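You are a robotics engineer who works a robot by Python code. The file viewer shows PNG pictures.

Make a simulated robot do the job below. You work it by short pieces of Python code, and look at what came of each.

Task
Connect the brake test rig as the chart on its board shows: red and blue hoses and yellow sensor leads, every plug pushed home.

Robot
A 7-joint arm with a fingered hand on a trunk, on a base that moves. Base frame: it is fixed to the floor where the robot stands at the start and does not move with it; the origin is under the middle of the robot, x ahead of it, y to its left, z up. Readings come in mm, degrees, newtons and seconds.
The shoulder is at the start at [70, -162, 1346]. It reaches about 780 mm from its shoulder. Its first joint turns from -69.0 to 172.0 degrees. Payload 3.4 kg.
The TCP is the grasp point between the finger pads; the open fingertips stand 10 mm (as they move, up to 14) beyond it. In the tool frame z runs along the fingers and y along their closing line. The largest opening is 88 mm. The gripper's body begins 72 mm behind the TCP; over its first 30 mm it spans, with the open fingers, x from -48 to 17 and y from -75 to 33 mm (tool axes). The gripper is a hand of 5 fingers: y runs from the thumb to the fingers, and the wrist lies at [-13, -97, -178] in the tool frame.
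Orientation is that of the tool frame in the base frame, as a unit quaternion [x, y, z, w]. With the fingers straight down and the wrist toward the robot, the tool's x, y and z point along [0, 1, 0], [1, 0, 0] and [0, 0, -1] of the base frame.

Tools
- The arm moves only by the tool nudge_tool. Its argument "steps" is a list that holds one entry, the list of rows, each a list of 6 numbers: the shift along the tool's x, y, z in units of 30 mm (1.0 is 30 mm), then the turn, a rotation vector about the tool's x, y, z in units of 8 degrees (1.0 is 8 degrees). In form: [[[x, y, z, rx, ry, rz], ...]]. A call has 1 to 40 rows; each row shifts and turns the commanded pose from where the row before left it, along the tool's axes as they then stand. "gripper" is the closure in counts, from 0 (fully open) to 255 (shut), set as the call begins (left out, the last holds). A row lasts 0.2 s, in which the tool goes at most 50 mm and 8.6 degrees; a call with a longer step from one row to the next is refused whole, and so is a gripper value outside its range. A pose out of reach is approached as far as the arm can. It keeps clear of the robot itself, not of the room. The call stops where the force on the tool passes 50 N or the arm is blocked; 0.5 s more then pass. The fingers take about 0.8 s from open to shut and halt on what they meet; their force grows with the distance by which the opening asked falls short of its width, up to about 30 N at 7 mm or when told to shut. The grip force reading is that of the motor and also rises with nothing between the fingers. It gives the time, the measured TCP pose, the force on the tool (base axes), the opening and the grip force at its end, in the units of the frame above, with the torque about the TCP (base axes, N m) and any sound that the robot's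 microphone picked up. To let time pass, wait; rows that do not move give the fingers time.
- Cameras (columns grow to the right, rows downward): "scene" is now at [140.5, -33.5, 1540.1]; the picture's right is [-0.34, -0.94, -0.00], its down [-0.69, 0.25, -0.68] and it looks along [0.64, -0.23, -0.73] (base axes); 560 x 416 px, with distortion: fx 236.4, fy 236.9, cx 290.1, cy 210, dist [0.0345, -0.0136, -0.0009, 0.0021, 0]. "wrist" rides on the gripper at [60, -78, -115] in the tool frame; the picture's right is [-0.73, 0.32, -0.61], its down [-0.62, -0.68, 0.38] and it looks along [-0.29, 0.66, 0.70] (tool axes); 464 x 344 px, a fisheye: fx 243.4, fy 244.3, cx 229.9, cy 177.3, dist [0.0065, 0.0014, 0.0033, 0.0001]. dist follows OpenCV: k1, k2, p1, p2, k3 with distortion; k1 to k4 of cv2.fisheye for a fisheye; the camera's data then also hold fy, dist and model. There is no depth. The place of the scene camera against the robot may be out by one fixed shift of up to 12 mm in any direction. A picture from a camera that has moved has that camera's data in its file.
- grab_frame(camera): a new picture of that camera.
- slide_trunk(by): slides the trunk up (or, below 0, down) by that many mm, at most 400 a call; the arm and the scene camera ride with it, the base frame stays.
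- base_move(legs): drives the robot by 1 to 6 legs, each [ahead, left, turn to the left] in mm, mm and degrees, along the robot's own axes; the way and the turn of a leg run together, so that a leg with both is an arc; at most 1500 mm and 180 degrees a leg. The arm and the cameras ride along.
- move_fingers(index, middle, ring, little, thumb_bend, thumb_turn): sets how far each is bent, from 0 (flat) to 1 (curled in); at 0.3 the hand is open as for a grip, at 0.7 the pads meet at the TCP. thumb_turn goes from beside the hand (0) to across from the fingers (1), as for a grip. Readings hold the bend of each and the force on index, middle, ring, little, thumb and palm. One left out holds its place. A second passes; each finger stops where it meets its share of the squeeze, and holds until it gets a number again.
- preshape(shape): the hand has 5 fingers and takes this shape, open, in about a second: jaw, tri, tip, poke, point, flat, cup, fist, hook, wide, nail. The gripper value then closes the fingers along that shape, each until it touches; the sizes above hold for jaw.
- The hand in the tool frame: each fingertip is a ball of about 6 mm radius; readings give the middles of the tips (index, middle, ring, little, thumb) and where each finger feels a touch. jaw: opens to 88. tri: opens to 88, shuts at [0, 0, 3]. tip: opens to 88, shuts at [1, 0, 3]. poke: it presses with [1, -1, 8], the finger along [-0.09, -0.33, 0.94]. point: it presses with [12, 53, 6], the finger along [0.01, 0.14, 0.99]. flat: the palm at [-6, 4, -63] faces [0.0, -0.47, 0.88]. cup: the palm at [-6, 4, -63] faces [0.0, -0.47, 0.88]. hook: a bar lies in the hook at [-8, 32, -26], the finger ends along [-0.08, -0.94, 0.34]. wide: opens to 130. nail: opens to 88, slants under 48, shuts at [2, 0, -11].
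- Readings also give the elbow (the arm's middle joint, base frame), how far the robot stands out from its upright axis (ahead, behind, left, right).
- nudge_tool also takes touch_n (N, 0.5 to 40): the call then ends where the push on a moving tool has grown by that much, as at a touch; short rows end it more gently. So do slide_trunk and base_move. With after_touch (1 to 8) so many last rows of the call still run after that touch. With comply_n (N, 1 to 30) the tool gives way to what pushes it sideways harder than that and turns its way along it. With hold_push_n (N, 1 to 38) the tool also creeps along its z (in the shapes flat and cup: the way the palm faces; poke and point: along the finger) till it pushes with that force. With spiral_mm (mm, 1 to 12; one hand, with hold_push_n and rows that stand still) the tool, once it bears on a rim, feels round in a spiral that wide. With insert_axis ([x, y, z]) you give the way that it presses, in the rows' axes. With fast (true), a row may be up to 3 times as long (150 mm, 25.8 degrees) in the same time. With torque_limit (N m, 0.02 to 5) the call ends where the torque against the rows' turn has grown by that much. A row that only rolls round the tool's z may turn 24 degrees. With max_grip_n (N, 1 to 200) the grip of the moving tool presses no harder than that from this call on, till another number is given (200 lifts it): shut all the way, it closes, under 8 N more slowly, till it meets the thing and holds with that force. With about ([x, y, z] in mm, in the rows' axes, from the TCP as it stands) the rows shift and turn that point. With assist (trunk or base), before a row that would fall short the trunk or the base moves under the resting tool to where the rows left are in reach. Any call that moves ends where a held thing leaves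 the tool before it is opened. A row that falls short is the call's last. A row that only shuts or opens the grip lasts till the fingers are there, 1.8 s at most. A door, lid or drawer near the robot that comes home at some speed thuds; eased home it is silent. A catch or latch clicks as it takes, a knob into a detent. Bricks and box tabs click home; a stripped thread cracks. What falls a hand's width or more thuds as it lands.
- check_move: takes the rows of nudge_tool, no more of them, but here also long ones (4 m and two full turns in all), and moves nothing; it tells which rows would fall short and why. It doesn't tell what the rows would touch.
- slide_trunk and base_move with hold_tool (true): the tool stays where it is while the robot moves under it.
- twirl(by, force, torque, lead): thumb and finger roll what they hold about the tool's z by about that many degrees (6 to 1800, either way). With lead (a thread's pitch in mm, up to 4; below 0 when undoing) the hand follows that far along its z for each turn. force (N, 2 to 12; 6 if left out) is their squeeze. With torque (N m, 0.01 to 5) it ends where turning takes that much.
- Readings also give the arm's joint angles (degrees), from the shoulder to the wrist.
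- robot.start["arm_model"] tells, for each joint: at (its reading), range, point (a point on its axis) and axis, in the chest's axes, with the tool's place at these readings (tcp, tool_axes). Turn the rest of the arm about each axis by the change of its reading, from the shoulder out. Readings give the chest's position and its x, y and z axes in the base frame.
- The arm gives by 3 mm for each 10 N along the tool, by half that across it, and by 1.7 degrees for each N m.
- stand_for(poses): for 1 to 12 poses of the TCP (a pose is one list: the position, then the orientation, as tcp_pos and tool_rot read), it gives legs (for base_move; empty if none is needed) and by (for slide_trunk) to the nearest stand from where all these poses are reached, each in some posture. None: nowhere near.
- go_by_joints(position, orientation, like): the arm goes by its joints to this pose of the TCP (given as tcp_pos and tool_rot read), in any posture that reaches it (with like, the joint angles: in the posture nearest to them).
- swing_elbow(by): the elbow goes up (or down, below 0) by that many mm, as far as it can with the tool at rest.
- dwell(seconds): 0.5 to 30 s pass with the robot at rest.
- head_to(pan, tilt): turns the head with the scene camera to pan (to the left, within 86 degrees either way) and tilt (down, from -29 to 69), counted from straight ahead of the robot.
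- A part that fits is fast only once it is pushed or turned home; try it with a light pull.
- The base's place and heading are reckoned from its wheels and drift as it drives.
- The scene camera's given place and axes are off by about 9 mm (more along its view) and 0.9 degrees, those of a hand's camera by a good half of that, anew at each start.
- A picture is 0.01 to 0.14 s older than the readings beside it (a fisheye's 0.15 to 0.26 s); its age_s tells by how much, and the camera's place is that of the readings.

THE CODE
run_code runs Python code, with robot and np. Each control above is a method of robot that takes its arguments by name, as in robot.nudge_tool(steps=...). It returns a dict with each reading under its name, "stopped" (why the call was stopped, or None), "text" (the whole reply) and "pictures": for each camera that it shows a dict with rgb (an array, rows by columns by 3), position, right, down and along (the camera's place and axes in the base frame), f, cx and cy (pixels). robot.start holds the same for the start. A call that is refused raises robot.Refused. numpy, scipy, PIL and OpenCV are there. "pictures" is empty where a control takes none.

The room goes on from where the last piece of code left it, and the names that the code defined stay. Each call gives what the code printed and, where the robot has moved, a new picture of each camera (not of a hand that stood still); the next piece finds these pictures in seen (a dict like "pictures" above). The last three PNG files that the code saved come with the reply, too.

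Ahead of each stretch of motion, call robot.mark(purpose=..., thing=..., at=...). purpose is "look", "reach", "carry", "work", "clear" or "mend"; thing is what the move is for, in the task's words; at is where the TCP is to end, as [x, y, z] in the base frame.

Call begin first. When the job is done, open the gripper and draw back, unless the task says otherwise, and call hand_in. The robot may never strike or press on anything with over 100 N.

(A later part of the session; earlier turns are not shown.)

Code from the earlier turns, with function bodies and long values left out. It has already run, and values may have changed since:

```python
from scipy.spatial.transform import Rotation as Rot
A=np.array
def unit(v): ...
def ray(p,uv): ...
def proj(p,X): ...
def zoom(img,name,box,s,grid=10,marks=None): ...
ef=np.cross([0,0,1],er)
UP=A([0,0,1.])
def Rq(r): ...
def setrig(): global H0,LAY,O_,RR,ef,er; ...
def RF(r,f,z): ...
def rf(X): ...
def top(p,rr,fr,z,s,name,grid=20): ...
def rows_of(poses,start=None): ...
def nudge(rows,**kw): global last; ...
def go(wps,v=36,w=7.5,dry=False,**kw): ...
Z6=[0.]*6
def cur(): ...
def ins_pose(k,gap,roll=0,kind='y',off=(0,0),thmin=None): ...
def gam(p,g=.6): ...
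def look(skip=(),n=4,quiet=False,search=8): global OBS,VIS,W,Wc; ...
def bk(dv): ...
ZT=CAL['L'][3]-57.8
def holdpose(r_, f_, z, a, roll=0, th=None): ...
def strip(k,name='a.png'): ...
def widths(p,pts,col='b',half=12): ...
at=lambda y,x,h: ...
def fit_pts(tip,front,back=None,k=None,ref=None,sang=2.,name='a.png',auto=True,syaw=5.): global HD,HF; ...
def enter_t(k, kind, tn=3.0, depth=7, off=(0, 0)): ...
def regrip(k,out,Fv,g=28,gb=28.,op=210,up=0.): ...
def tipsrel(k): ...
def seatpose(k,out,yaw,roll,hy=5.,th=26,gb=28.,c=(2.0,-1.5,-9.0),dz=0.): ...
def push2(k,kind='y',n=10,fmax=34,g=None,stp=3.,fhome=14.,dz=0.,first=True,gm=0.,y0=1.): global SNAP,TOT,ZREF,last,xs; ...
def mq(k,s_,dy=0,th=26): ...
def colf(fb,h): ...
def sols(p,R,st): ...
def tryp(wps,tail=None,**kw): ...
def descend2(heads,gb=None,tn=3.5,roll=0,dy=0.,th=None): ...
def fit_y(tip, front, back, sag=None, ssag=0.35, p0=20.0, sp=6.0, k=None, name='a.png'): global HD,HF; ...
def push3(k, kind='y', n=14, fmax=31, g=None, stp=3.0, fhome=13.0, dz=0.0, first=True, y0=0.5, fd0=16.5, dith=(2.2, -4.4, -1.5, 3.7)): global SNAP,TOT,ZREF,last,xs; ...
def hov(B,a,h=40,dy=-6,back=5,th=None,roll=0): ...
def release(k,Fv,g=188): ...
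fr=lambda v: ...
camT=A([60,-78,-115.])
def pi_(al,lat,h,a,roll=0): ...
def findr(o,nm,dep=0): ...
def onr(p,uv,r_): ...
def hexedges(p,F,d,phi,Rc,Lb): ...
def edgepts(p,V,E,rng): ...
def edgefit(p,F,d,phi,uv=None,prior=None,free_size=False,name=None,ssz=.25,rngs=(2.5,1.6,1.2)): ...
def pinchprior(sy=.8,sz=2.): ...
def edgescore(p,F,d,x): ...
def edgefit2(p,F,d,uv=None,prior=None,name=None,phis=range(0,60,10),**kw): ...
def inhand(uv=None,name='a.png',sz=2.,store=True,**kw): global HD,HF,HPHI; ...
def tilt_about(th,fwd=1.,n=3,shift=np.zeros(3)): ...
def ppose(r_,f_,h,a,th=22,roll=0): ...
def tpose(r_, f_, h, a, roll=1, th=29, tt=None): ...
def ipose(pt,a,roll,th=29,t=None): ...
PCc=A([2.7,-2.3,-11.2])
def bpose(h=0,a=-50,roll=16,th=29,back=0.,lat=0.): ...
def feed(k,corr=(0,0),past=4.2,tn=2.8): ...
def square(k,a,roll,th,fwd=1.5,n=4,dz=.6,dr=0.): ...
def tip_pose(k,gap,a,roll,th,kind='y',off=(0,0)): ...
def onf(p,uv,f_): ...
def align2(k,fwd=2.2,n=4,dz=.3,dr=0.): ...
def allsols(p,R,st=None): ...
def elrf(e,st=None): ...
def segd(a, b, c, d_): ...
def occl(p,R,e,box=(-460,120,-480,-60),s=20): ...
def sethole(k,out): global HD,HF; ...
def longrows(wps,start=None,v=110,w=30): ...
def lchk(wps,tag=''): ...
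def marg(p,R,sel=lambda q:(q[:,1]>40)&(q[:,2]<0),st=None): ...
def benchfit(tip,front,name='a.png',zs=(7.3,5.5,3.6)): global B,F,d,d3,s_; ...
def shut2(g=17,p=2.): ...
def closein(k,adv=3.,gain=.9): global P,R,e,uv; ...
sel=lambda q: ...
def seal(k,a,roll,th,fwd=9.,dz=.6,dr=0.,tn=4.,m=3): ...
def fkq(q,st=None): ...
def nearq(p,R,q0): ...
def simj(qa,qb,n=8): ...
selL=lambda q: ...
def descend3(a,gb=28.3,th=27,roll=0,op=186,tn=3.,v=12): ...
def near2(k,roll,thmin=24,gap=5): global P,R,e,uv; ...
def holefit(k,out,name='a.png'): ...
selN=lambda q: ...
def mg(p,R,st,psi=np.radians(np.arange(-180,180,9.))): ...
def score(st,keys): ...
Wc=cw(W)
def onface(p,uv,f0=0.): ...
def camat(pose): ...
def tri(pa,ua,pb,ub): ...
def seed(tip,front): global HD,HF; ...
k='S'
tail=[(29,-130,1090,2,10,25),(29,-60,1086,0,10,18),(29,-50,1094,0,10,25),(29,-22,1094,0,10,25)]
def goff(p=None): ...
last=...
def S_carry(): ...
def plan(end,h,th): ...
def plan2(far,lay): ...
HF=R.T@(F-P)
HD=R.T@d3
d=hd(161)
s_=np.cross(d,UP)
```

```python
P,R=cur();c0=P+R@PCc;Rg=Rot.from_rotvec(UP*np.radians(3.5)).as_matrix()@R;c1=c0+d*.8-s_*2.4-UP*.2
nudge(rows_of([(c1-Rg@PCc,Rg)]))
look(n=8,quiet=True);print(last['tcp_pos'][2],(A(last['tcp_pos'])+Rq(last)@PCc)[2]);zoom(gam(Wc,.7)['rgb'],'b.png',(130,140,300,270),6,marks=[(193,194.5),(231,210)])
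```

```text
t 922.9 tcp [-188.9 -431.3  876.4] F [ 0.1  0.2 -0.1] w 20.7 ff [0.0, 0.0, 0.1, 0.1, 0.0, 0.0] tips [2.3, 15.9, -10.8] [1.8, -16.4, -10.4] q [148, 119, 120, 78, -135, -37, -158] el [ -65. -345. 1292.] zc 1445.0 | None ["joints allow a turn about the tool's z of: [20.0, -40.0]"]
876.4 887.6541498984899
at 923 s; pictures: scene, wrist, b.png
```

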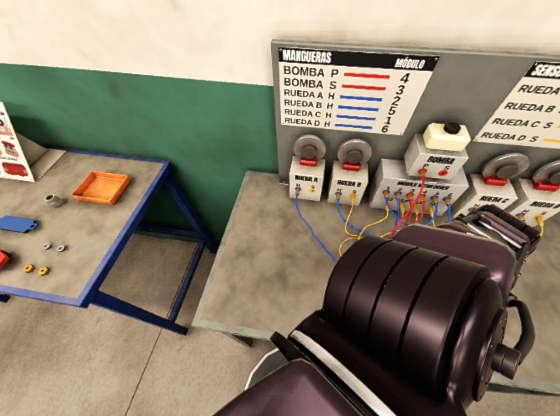

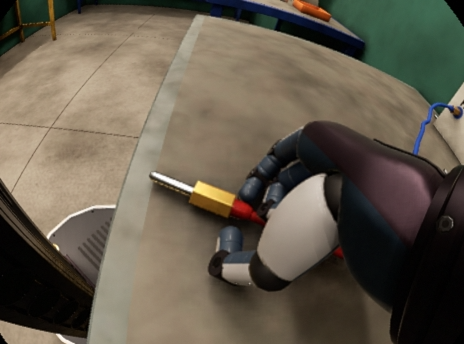

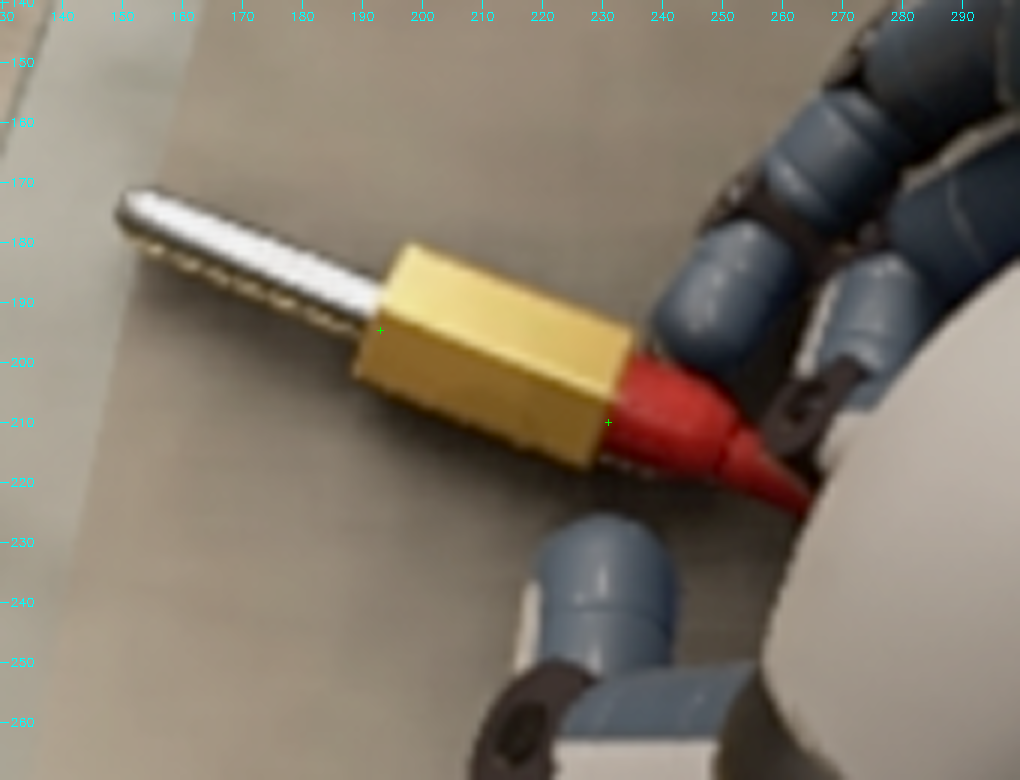

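```python
nudge([bk(UP*.7)]);print(last['tcp_pos'][2])
nudge([Z6]*6,gripper=255,max_grip_n=17);goff()
look(n=8,quiet=True);zoom(gam(Wc,.7)['rgb'],'b.png',(130,140,300,270),6,marks=[(189.5,198),(231.5,212)])
```

```text
t 923.6 tcp [-187.1 -430.4  877.6] F [ 0.2 -0.1  0.2] w 20.7 ff [0.0, 0.0, 0.1, 0.0, 0.1, 0.1] tips [2.3, 15.9, -10.8] [1.8, -16.4, -10.4] q [148, 119, 120, 78, -135, -37, -158] el [ -64. -342. 1292.] zc 1445.0 | None ["joints allow a turn about the tool's z of: [20.0, -40.0]"]
877.6
t 926.2 tcp [-187.  -430.3  877.5] F [-0.5  1.4  0.1] w 4.6 ff [13.3, 0.0, 0.0, 0.0, 13.6, 0.0] tips [3.5, 5.9, -11.0] [2.1, -10.7, -12.7] q [148, 119, 120, 78, -135, -37, -158] el [ -64. -342. 1292.] zc 1445.0 | None ['mean force: [0.12, -0.01, -0.04]', 'touch: [[3.5, 3.0, -12.1], -, -, -, [2.7, -6.8, -11.4]]', "joints allow a turn about the tool's z of: [20.0, -40.0]"]
contact toward palm: index 1.0 thumb -0.9
at 926 s; pictures: scene, wrist, b.png
```

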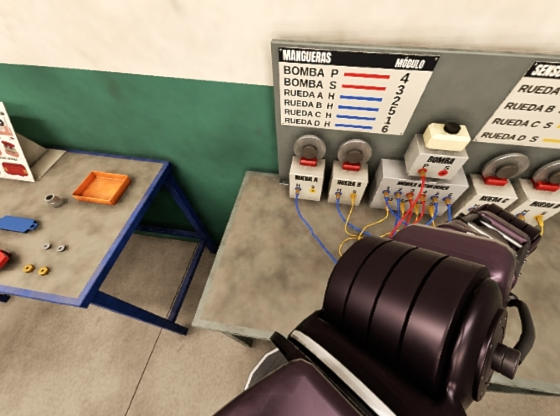

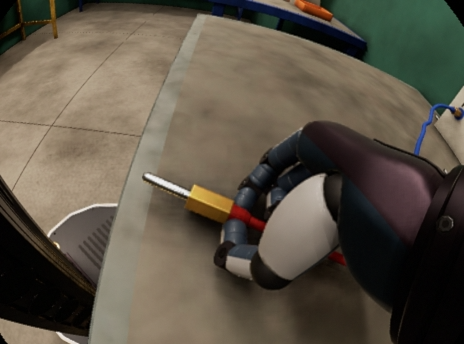

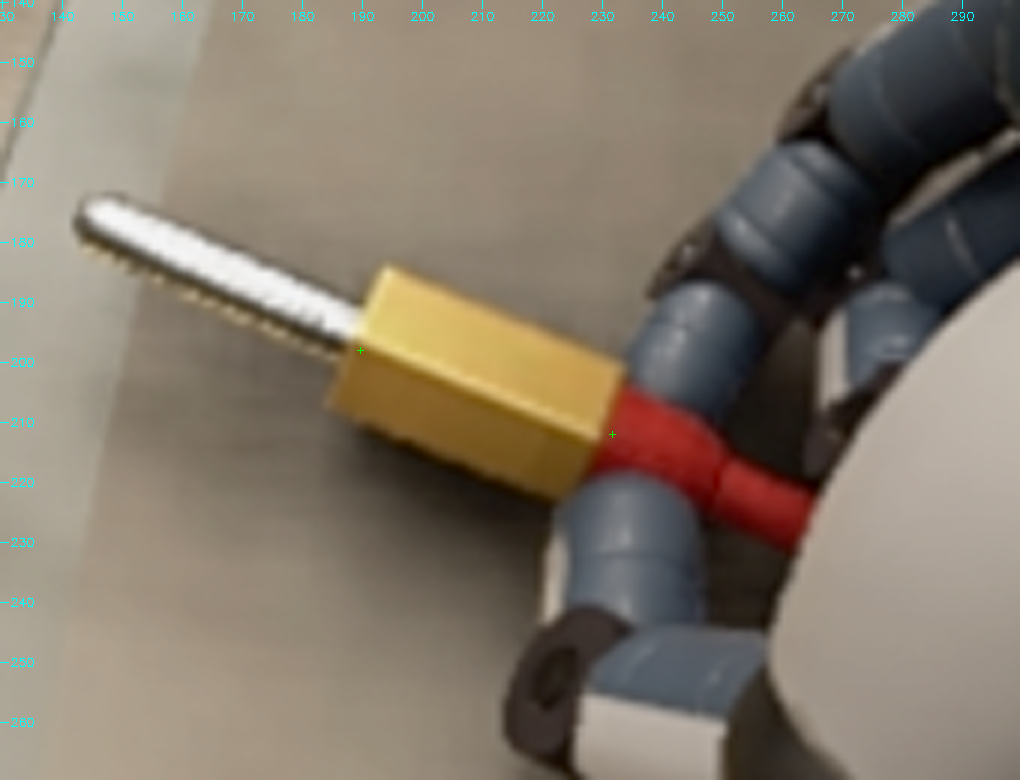

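```python
seed(A([147.3,176.8]),A([189.3,196.]));inhand((147.3,176.8),sz=1.,name='c.png')
carS=[holdpose(*c) for c in[(-188,-432,915,156,0,31),(-135,-400,968,120,0,36),(-45,-325,1008,68,2,37),(25,-230,1062,22,6,35)]+tail]
robot.mark(purpose='carry',thing='red hose plug to BOMBA S',at=RF(29,-80,1085).tolist())
if lchk(carS) and tryp(carS[:3],v=20,w=6): go(carS[:3],v=20,w=6);goff()
look(n=8,quiet=True);zoom(gam(Wc,.7)['rgb'],'b.png',(110,120,300,270),5,marks=[(147.3,176.8),(230,212)])
```

```text
seed [23.8 -2.3 29.3 -0.2] [-0.   0.2 -0.  -0.3 -0.4 -0.2]
F [30.  -4.4 -1.4] pitch 23.5 yaw -3.0 pinch-fingers [ 0.5 -0.5 -1.2] back 29.2 tip [58.4 -6.  10.9] size [67.6  7.9 23.4 27. ] sd [0.4 0.6 0.6 0.9] med 0.08 uv [147.1 176.8]
 11 every row is in reach
18 every row is in reach
t 930.4 tcp [ -50.1 -323.1  999.4] F [ 0.7 -0.5 -0.2] w 3.9 ff [14.6, 0.0, 0.0, 0.0, 14.6, 0.0] tips [3.5, 5.9, -11.0] [0.7, -9.9, -12.7] q [113, 112, 134, 95, -69, -77, -131] el [ -20. -348. 1372.] zc 1445.0 | None ['touch: [[2.5, 2.9, -11.3], -, -, -, [1.9, -6.1, -13.1]]', "joints allow a turn about the tool's z of: [90.0, -40.0]"]
contact toward palm: index -0.1 thumb 0.8
at 930 s; pictures: scene, wrist, c.png, b.png
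```

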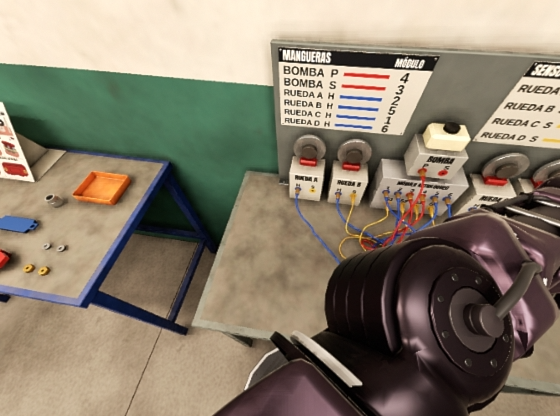

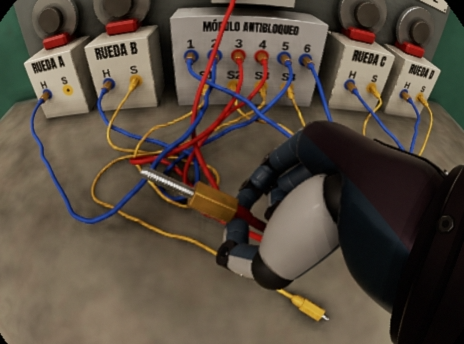

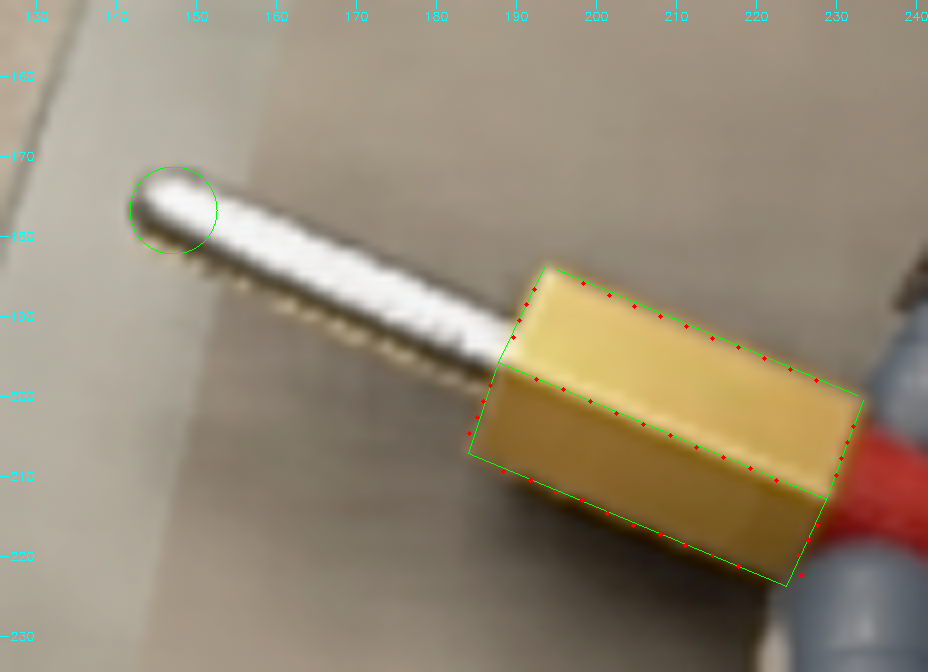

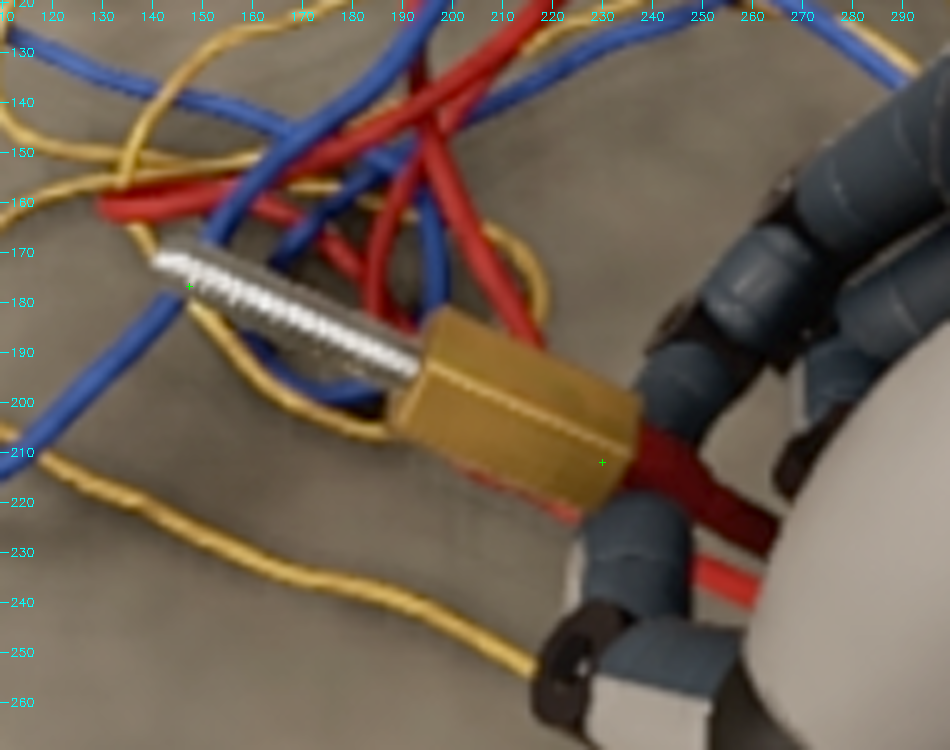

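```python
seed(A([146.,173.]),A([194.5,194.]));inhand((146,173),sz=1.5,name='c.png')
top(gam(Wc,.7),(-400,140),(-460,-20),ZT+4,2.6,'a.png',20);WTANG=Wc
zoom(gam(Wc,.7)['rgb'],'b.png',(70,60,340,330),4,grid=20)
```

```text
seed [ -1.  -16.5  29.9   0.8] [ 0.3 -0.4 -0.5  0.9  0.   0.8]
F [30.8 -7.2 -8.6] pitch 9.5 yaw -11.4 pinch-fingers [ 0.4  0.6 -1.5] back 29.2 tip [ 60.7 -13.3  -3.6] size [54.4  7.7 23.3 27. ] sd [0.4 0.5 0.8 0.9] med 0.11 uv [146.1 172.9]
at 930 s; pictures: c.png, a.png, b.png
```

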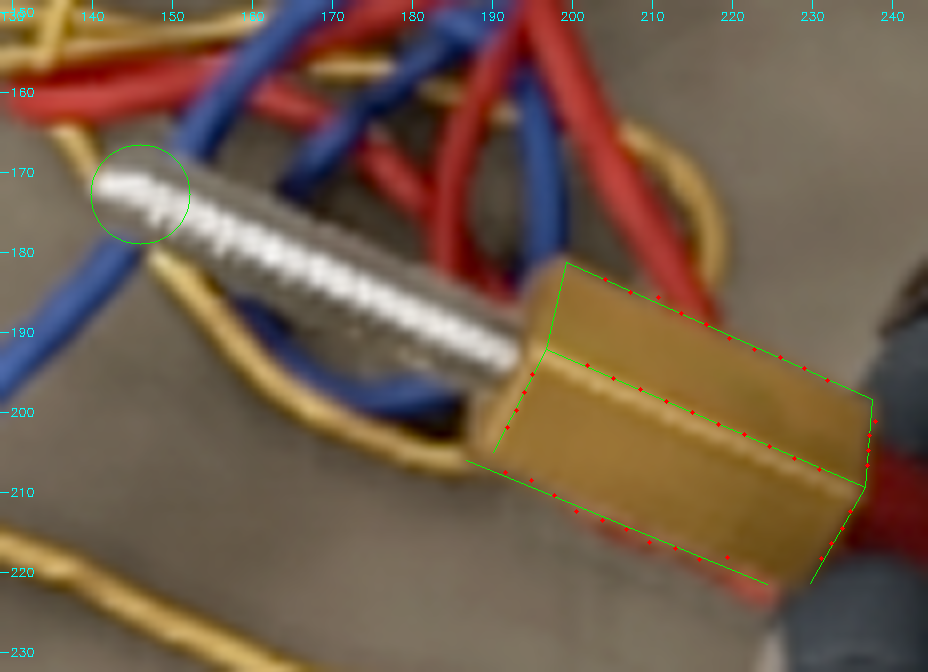

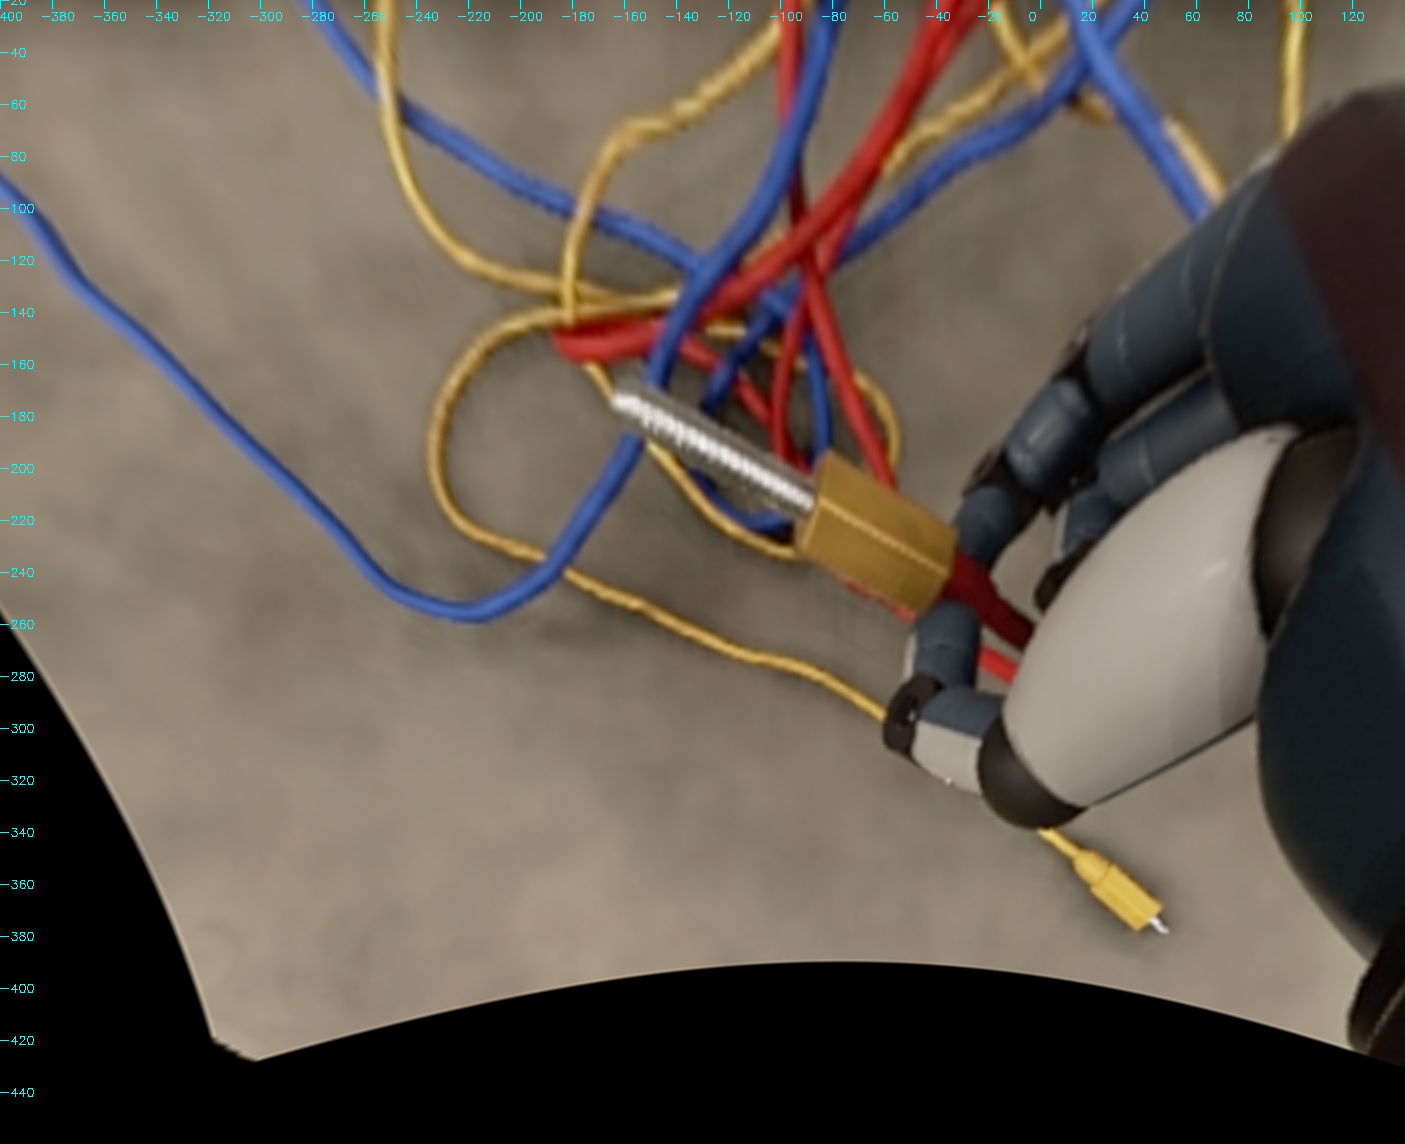

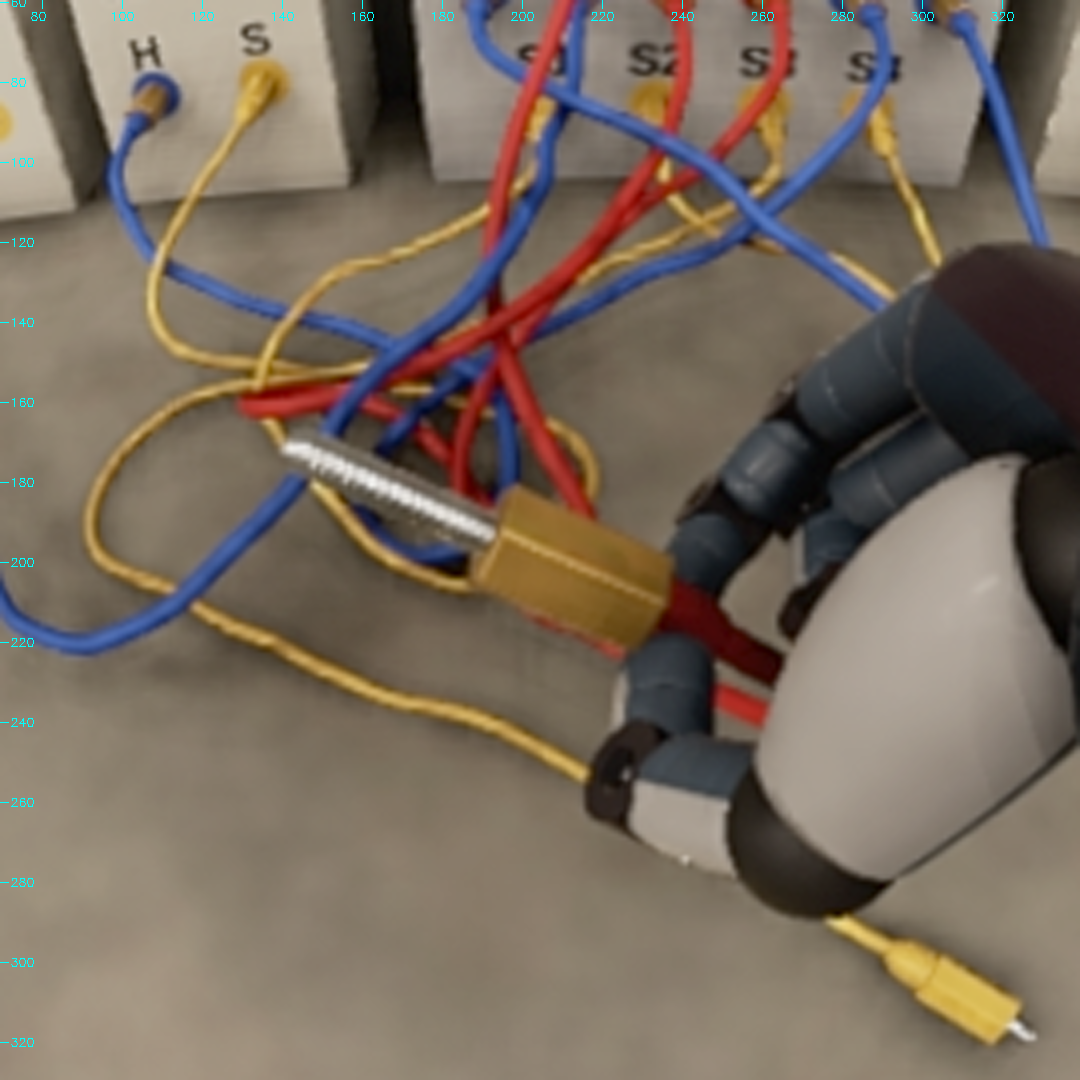

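```python
pt,Rt=ins_pose('S',28,10,'h',thmin=27);print(rf(pt),rf(pt+Rt@camT))
wp=[holdpose(25,-235,1058,22,6,37),holdpose(34,-150,1082,-2,9,34),(pt-ef*8,Rt),(pt,Rt)]
if tryp(wp,v=20,w=5): go(wp,v=20,w=5);goff()
look(n=8);P,R=cur();c=proj(Wc,RF(*LAY[k]));zoom(gam(Wc,.6)['rgb'],'b.png',(c[0]-30,c[1]-30,c[0]+170,c[1]+100),6,marks=[c,proj(Wc,P+R@(HF+HD*27)),proj(Wc,P+R@HF)])
```

```text
[  27.6  -81.6 1063.8] [ -29.6  -65.4 1203. ]
19 every row is in reach
t 934.7 tcp [  26.5  -85.9 1063.3] F [-0.4 -0.1  0.5] w 0.1 ff [0.0, 0.2, 0.0, 0.1, 0.0, 0.1] tips [4.1, 1.8, -11.3] [2.1, -4.3, -13.0] q [101, 66, 141, 83, 16, -9, -91] el [-202. -214. 1448.] zc 1449.0 | stopped in row 19: the held thing left the tool; the commanded pose is now the measured one ["joints allow a turn about the tool's z of: [60.0, -170.0]", 'stopped in row 19: the held thing left the tool; the commanded pose is now the measured one']
no touch
vis [  24.6  -84.3 1063.4] cam [ -33.9  -68.8 1200.2] {'S': [0.0, -0.0]} []
at 935 s; pictures: scene, wrist, b.png
```

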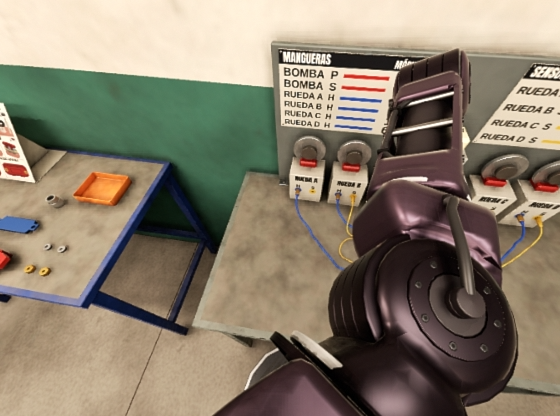

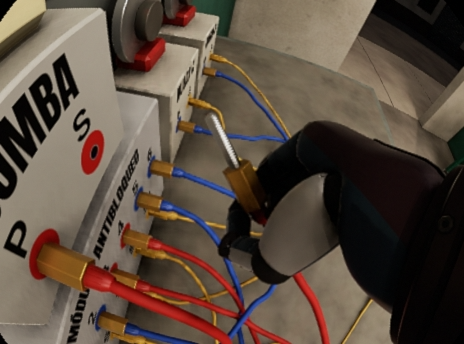

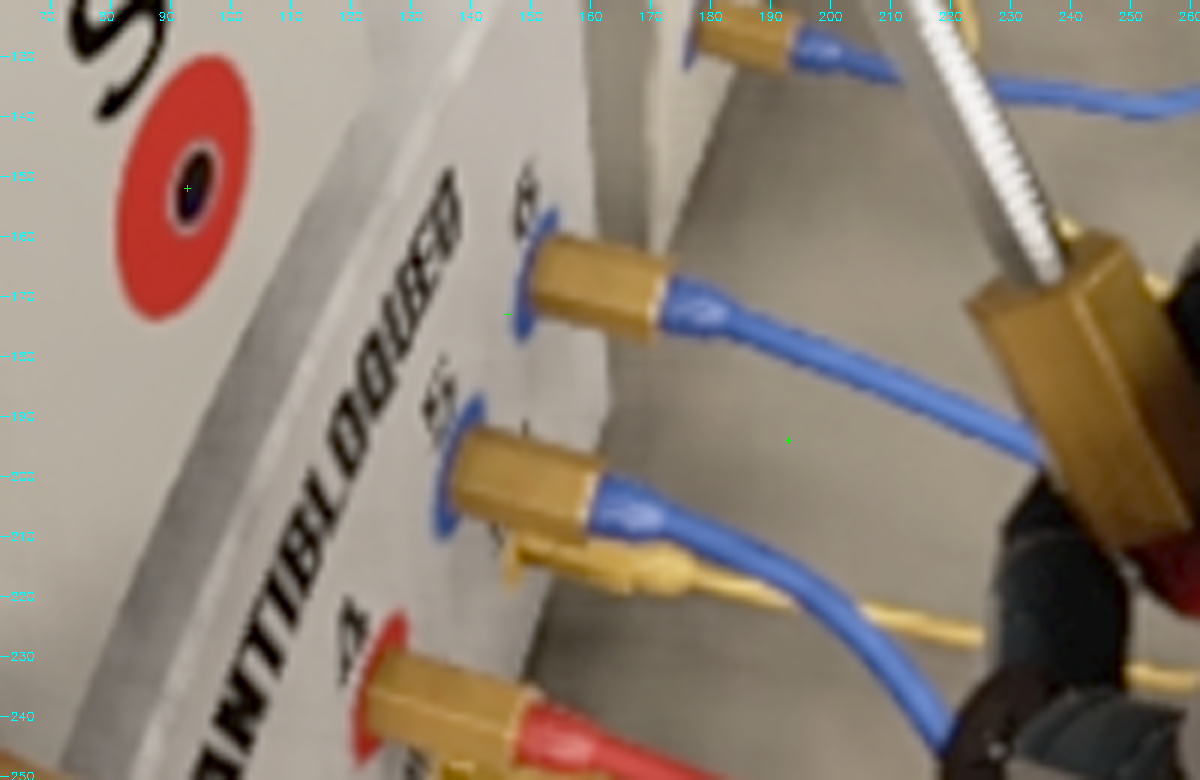

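```python
dn=[holdpose(*c) for c in[(32,-150,1045,-4,6,24),(30,-205,975,-2,2,21),(26,-228,915,0,0,20),(26,-230,893,0,0,20)]]
up=[holdpose(*c) for c in[(26,-235,930,0,0,26),(26,-235,888,0,0,26),(28,-220,960,0,3,32),(30,-150,1060,0,8,32)]+tail[1:]]
lchk(dn+up);tryp(dn,v=14,w=3)
for p_ in dn+up: print(rf(p_[0]).round(),allsols(*p_))
zoom(gam(Wc,.55)['rgb'],'b.png',(180,90,400,344),4,grid=20)
```

```text
12 every row is in reach
19 every row is in reach
[  31. -147. 1034.] ['out 36 [-29, 97, -69, 92, 23, -30, -129]', 'outflip 15 [35, 25, 123, 92, 148, 54, -156]']
[  30. -203.  964.] ['out 38 [-8, 84, -90, 88, 22, -41, -133]', 'outflip 7 [23, 14, 125, 88, 157, 46, -151]']
[  26. -226.  904.] ['out 41 [3, 72, -104, 77, 23, -41, -131]', 'mid 37 [-7, 2, 90, 77, -21, -46, 76]', 'outflip 6 [11, 71, -116, 77, -157, 40, 54]']
[  26. -228.  882.] ['out 43 [-21, 6, 68, 71, -19, -47, 102]', 'outflip 8 [3, 4, 105, 71, 155, 36, -117]']
[  26. -232.  919.] ['out 41 [0, 73, -102, 83, 15, -49, -121]', 'mid 36 [-26, 2, 66, 83, -16, -49, 105]', 'outflip 0 [29, 66, -145, 83, -163, 45, 78]']
[  26. -232.  877.] ['out 46 [-5, 64, -96, 70, 17, -46, -125]', 'mid 36 [-15, 2, 79, 70, -23, -36, 96]', 'outflip 6 [-17, 2, 75, 70, 157, 37, -79]']
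[  28. -216.  950.] ['out 37 [-6, 77, -96, 88, 8, -52, -113]', 'mid 36 [-28, 1, 69, 88, -10, -48, 104]']
[  29. -146. 1050.] ['out 46 [-16, 98, -85, 97, 5, -38, -111]', 'outflip 3 [99, 133, -143, 97, -160, 53, -9]']
[  27.  -58. 1075.] ['out 30 [44, 41, 116, 73, -54, -56, 30]', 'outflip 58 [0, 100, -85, 73, -96, 19, -24]']
[  27.  -47. 1083.] ['out 32 [41, 38, 115, 76, -44, -56, 32]', 'outflip 45 [18, 101, -99, 76, -119, 21, -3]']
[  27.  -19. 1083.] ['out 33 [40, 42, 113, 67, -48, -53, 39]', 'outflip 51 [-13, 98, -73, 67, -99, 17, -17]']
at 935 s; pictures: scene, wrist, b.png
```

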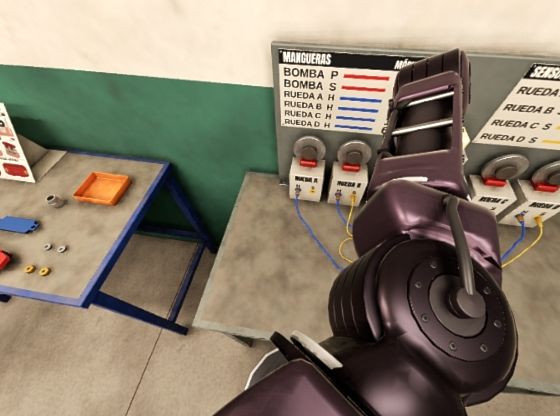

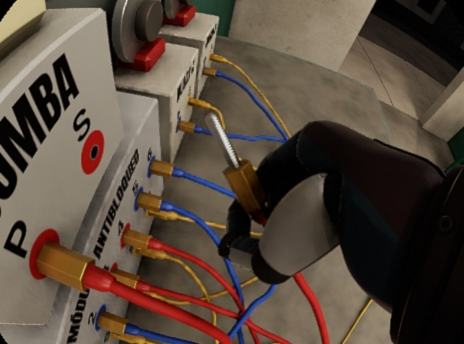

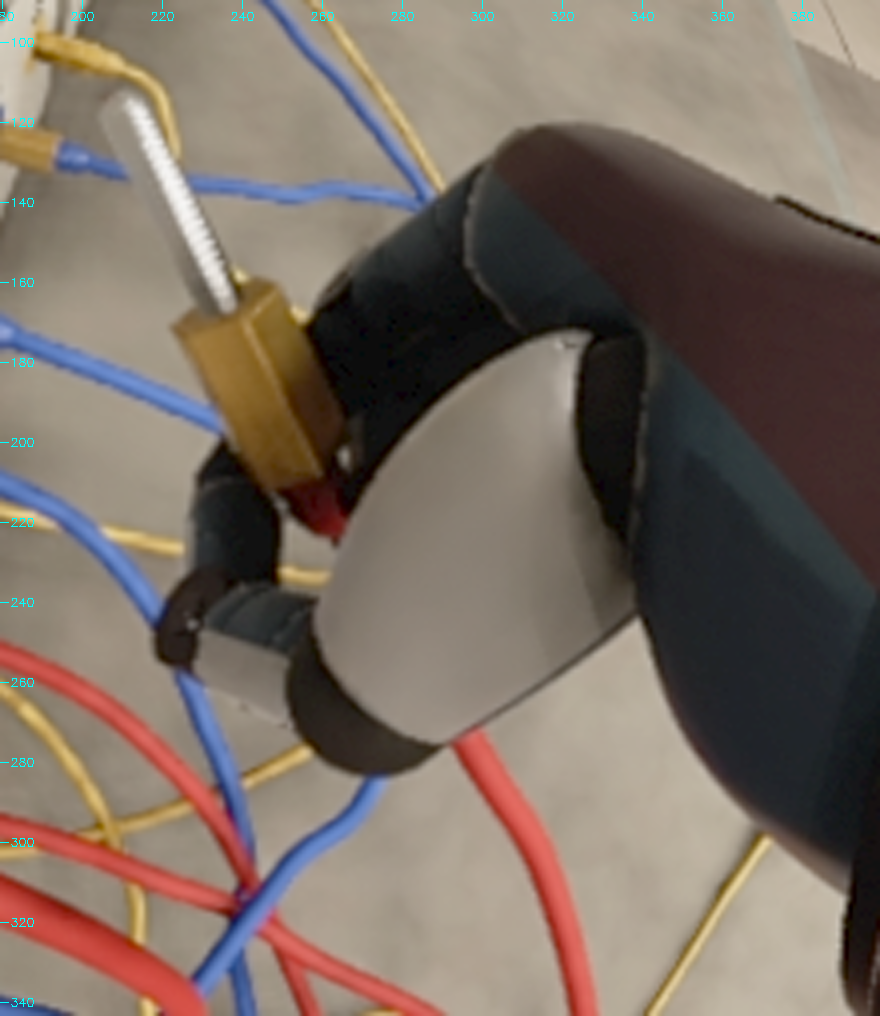

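```python
robot.mark(purpose='mend',thing='red plug: lay down to regrip',at=dn[-1][0].tolist())
go(dn[:3],v=13,w=3)
look(n=6,quiet=True);zoom(gam(Wc,.6)['rgb'],'b.png',(110,90,400,344),4,grid=20)
```

```text
t 939.5 tcp [  29.5 -226.9  904.4] F [ 0.  -0.9  0. ] w 0.1 ff [0.0, 0.1, 0.1, 0.0, 0.0, 0.0] tips [4.2, 2.4, -9.8] [1.0, -4.7, -12.0] q [150, 110, 122, 77, 21, -46, -147] el [ -75. -311. 1327.] zc 1448.5 | None ["joints allow a turn about the tool's z of: [50.0, -130.0]"]
at 940 s; pictures: scene, wrist, b.png
```

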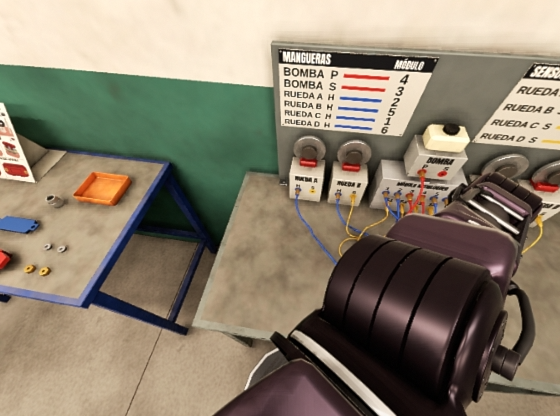

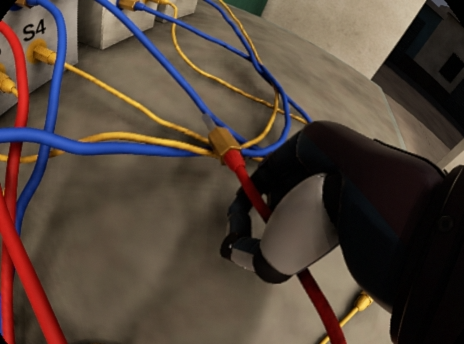

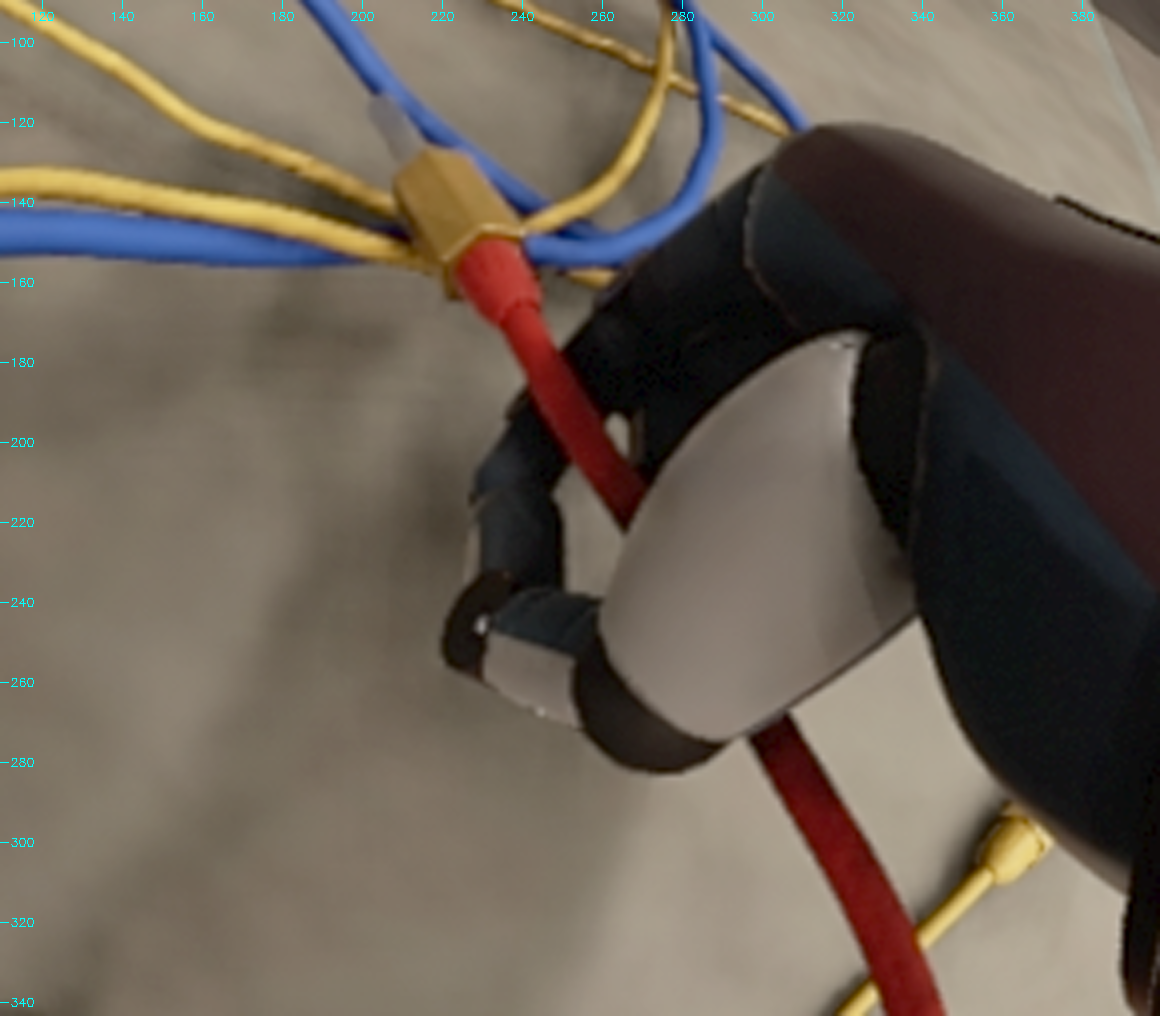

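```python
def atdist(uv,w_px,w_mm): 
    r_=unit(ray(Wc,A(uv,float)));return Wc['position']+r_*w_mm*243/w_px
for nm,uv,wp_,wm in(('rear',(231,152),20.5,14.6),('front',(217,133),19,14.6),('tip',(205,116),7.5,6.4),('hose at finger',(252,195),12.5,7),('hose back',(305,280),16,7),('hose far',(335,340),17,7)): print(nm,rf(atdist(uv,wp_,wm)))
print('cam',rf(Wc['position']))
top(gam(Wc,.7),(-140,260),(-420,-40),ZT+4,3,'a.png',20)
for c_ in((70,-260,888,-60,0,26),(50,-260,888,-30,0,26),(60,-270,888,-80,0,26)): print(c_,allsols(*holdpose(*c_)))
```

```text
rear [  76.  -208.9  910.3]
front [  90.7 -192.6  907.6]
tip [ 109.9 -175.2  901.9]
hose at finger [  36.6 -230.7  925.9]
hose back [  -7.7 -261.2  945.3]
hose far [ -31.2 -274.8  954.3]
cam [ -49.5 -211.3 1029.4]
(70, -260, 888, -60, 0, 26) ['out 25 [5, 24, 109, 41, -65, -61, 140]', 'outflip 25 [8, 59, -115, 41, -54, 38, 7]']
(50, -260, 888, -30, 0, 26) ['out 43 [3, 7, 103, 65, -49, -45, 109]', 'outflip 40 [5, 64, -107, 65, -123, 36, 48]']
(60, -270, 888, -80, 0, 26) []
at 940 s; pictures: a.png
```

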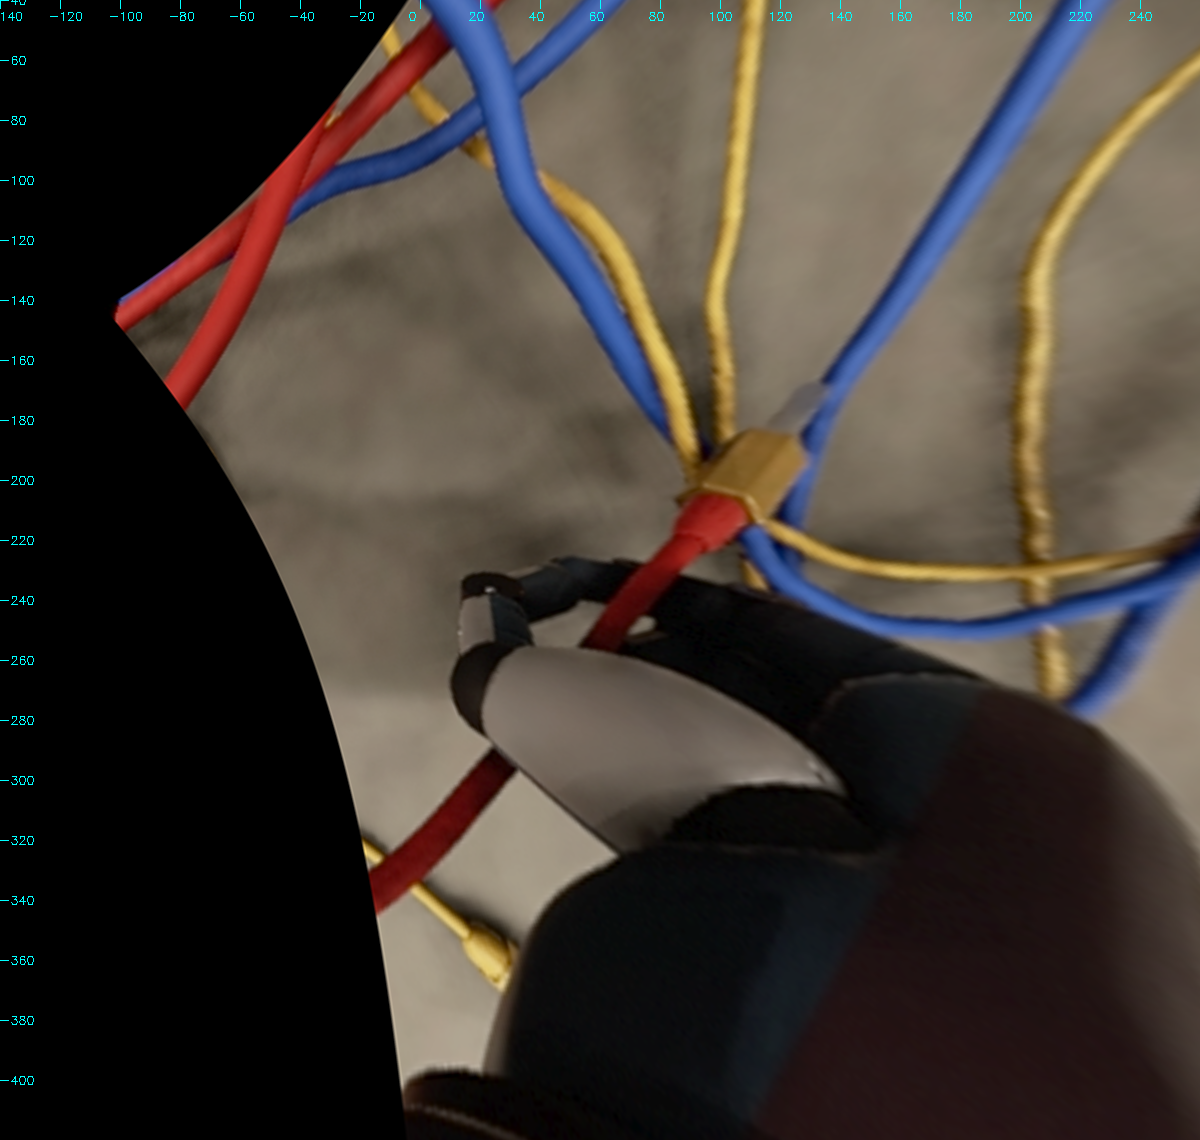

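```python
wp=[holdpose(0,-262,908,-12,0,19),holdpose(-12,-275,896,-18,0,18)]
if tryp(wp,v=12,w=3): go(wp,v=12,w=3,touch_n=4)
look(n=6,quiet=True);zoom(gam(Wc,.6)['rgb'],'b.png',(110,60,400,344),4,grid=20);top(gam(Wc,.7),(-140,260),(-420,-40),ZT+4,3,'a.png',20)
```

```text
8 every row is in reach
t 942.6 tcp [ -10.6 -271.8  886.7] F [-0.2  0.7 -0.2] w 0.1 ff [0.1, 0.1, 0.0, 0.0, 0.1, 0.1] tips [4.2, 2.4, -9.8] [1.0, -4.7, -12.0] q [156, 113, 123, 81, 39, -55, -148] el [ -85. -308. 1309.] zc 1448.5 | None ["joints allow a turn about the tool's z of: [80.0, -120.0]"]
at 943 s; pictures: scene, wrist, b.png, a.png
```

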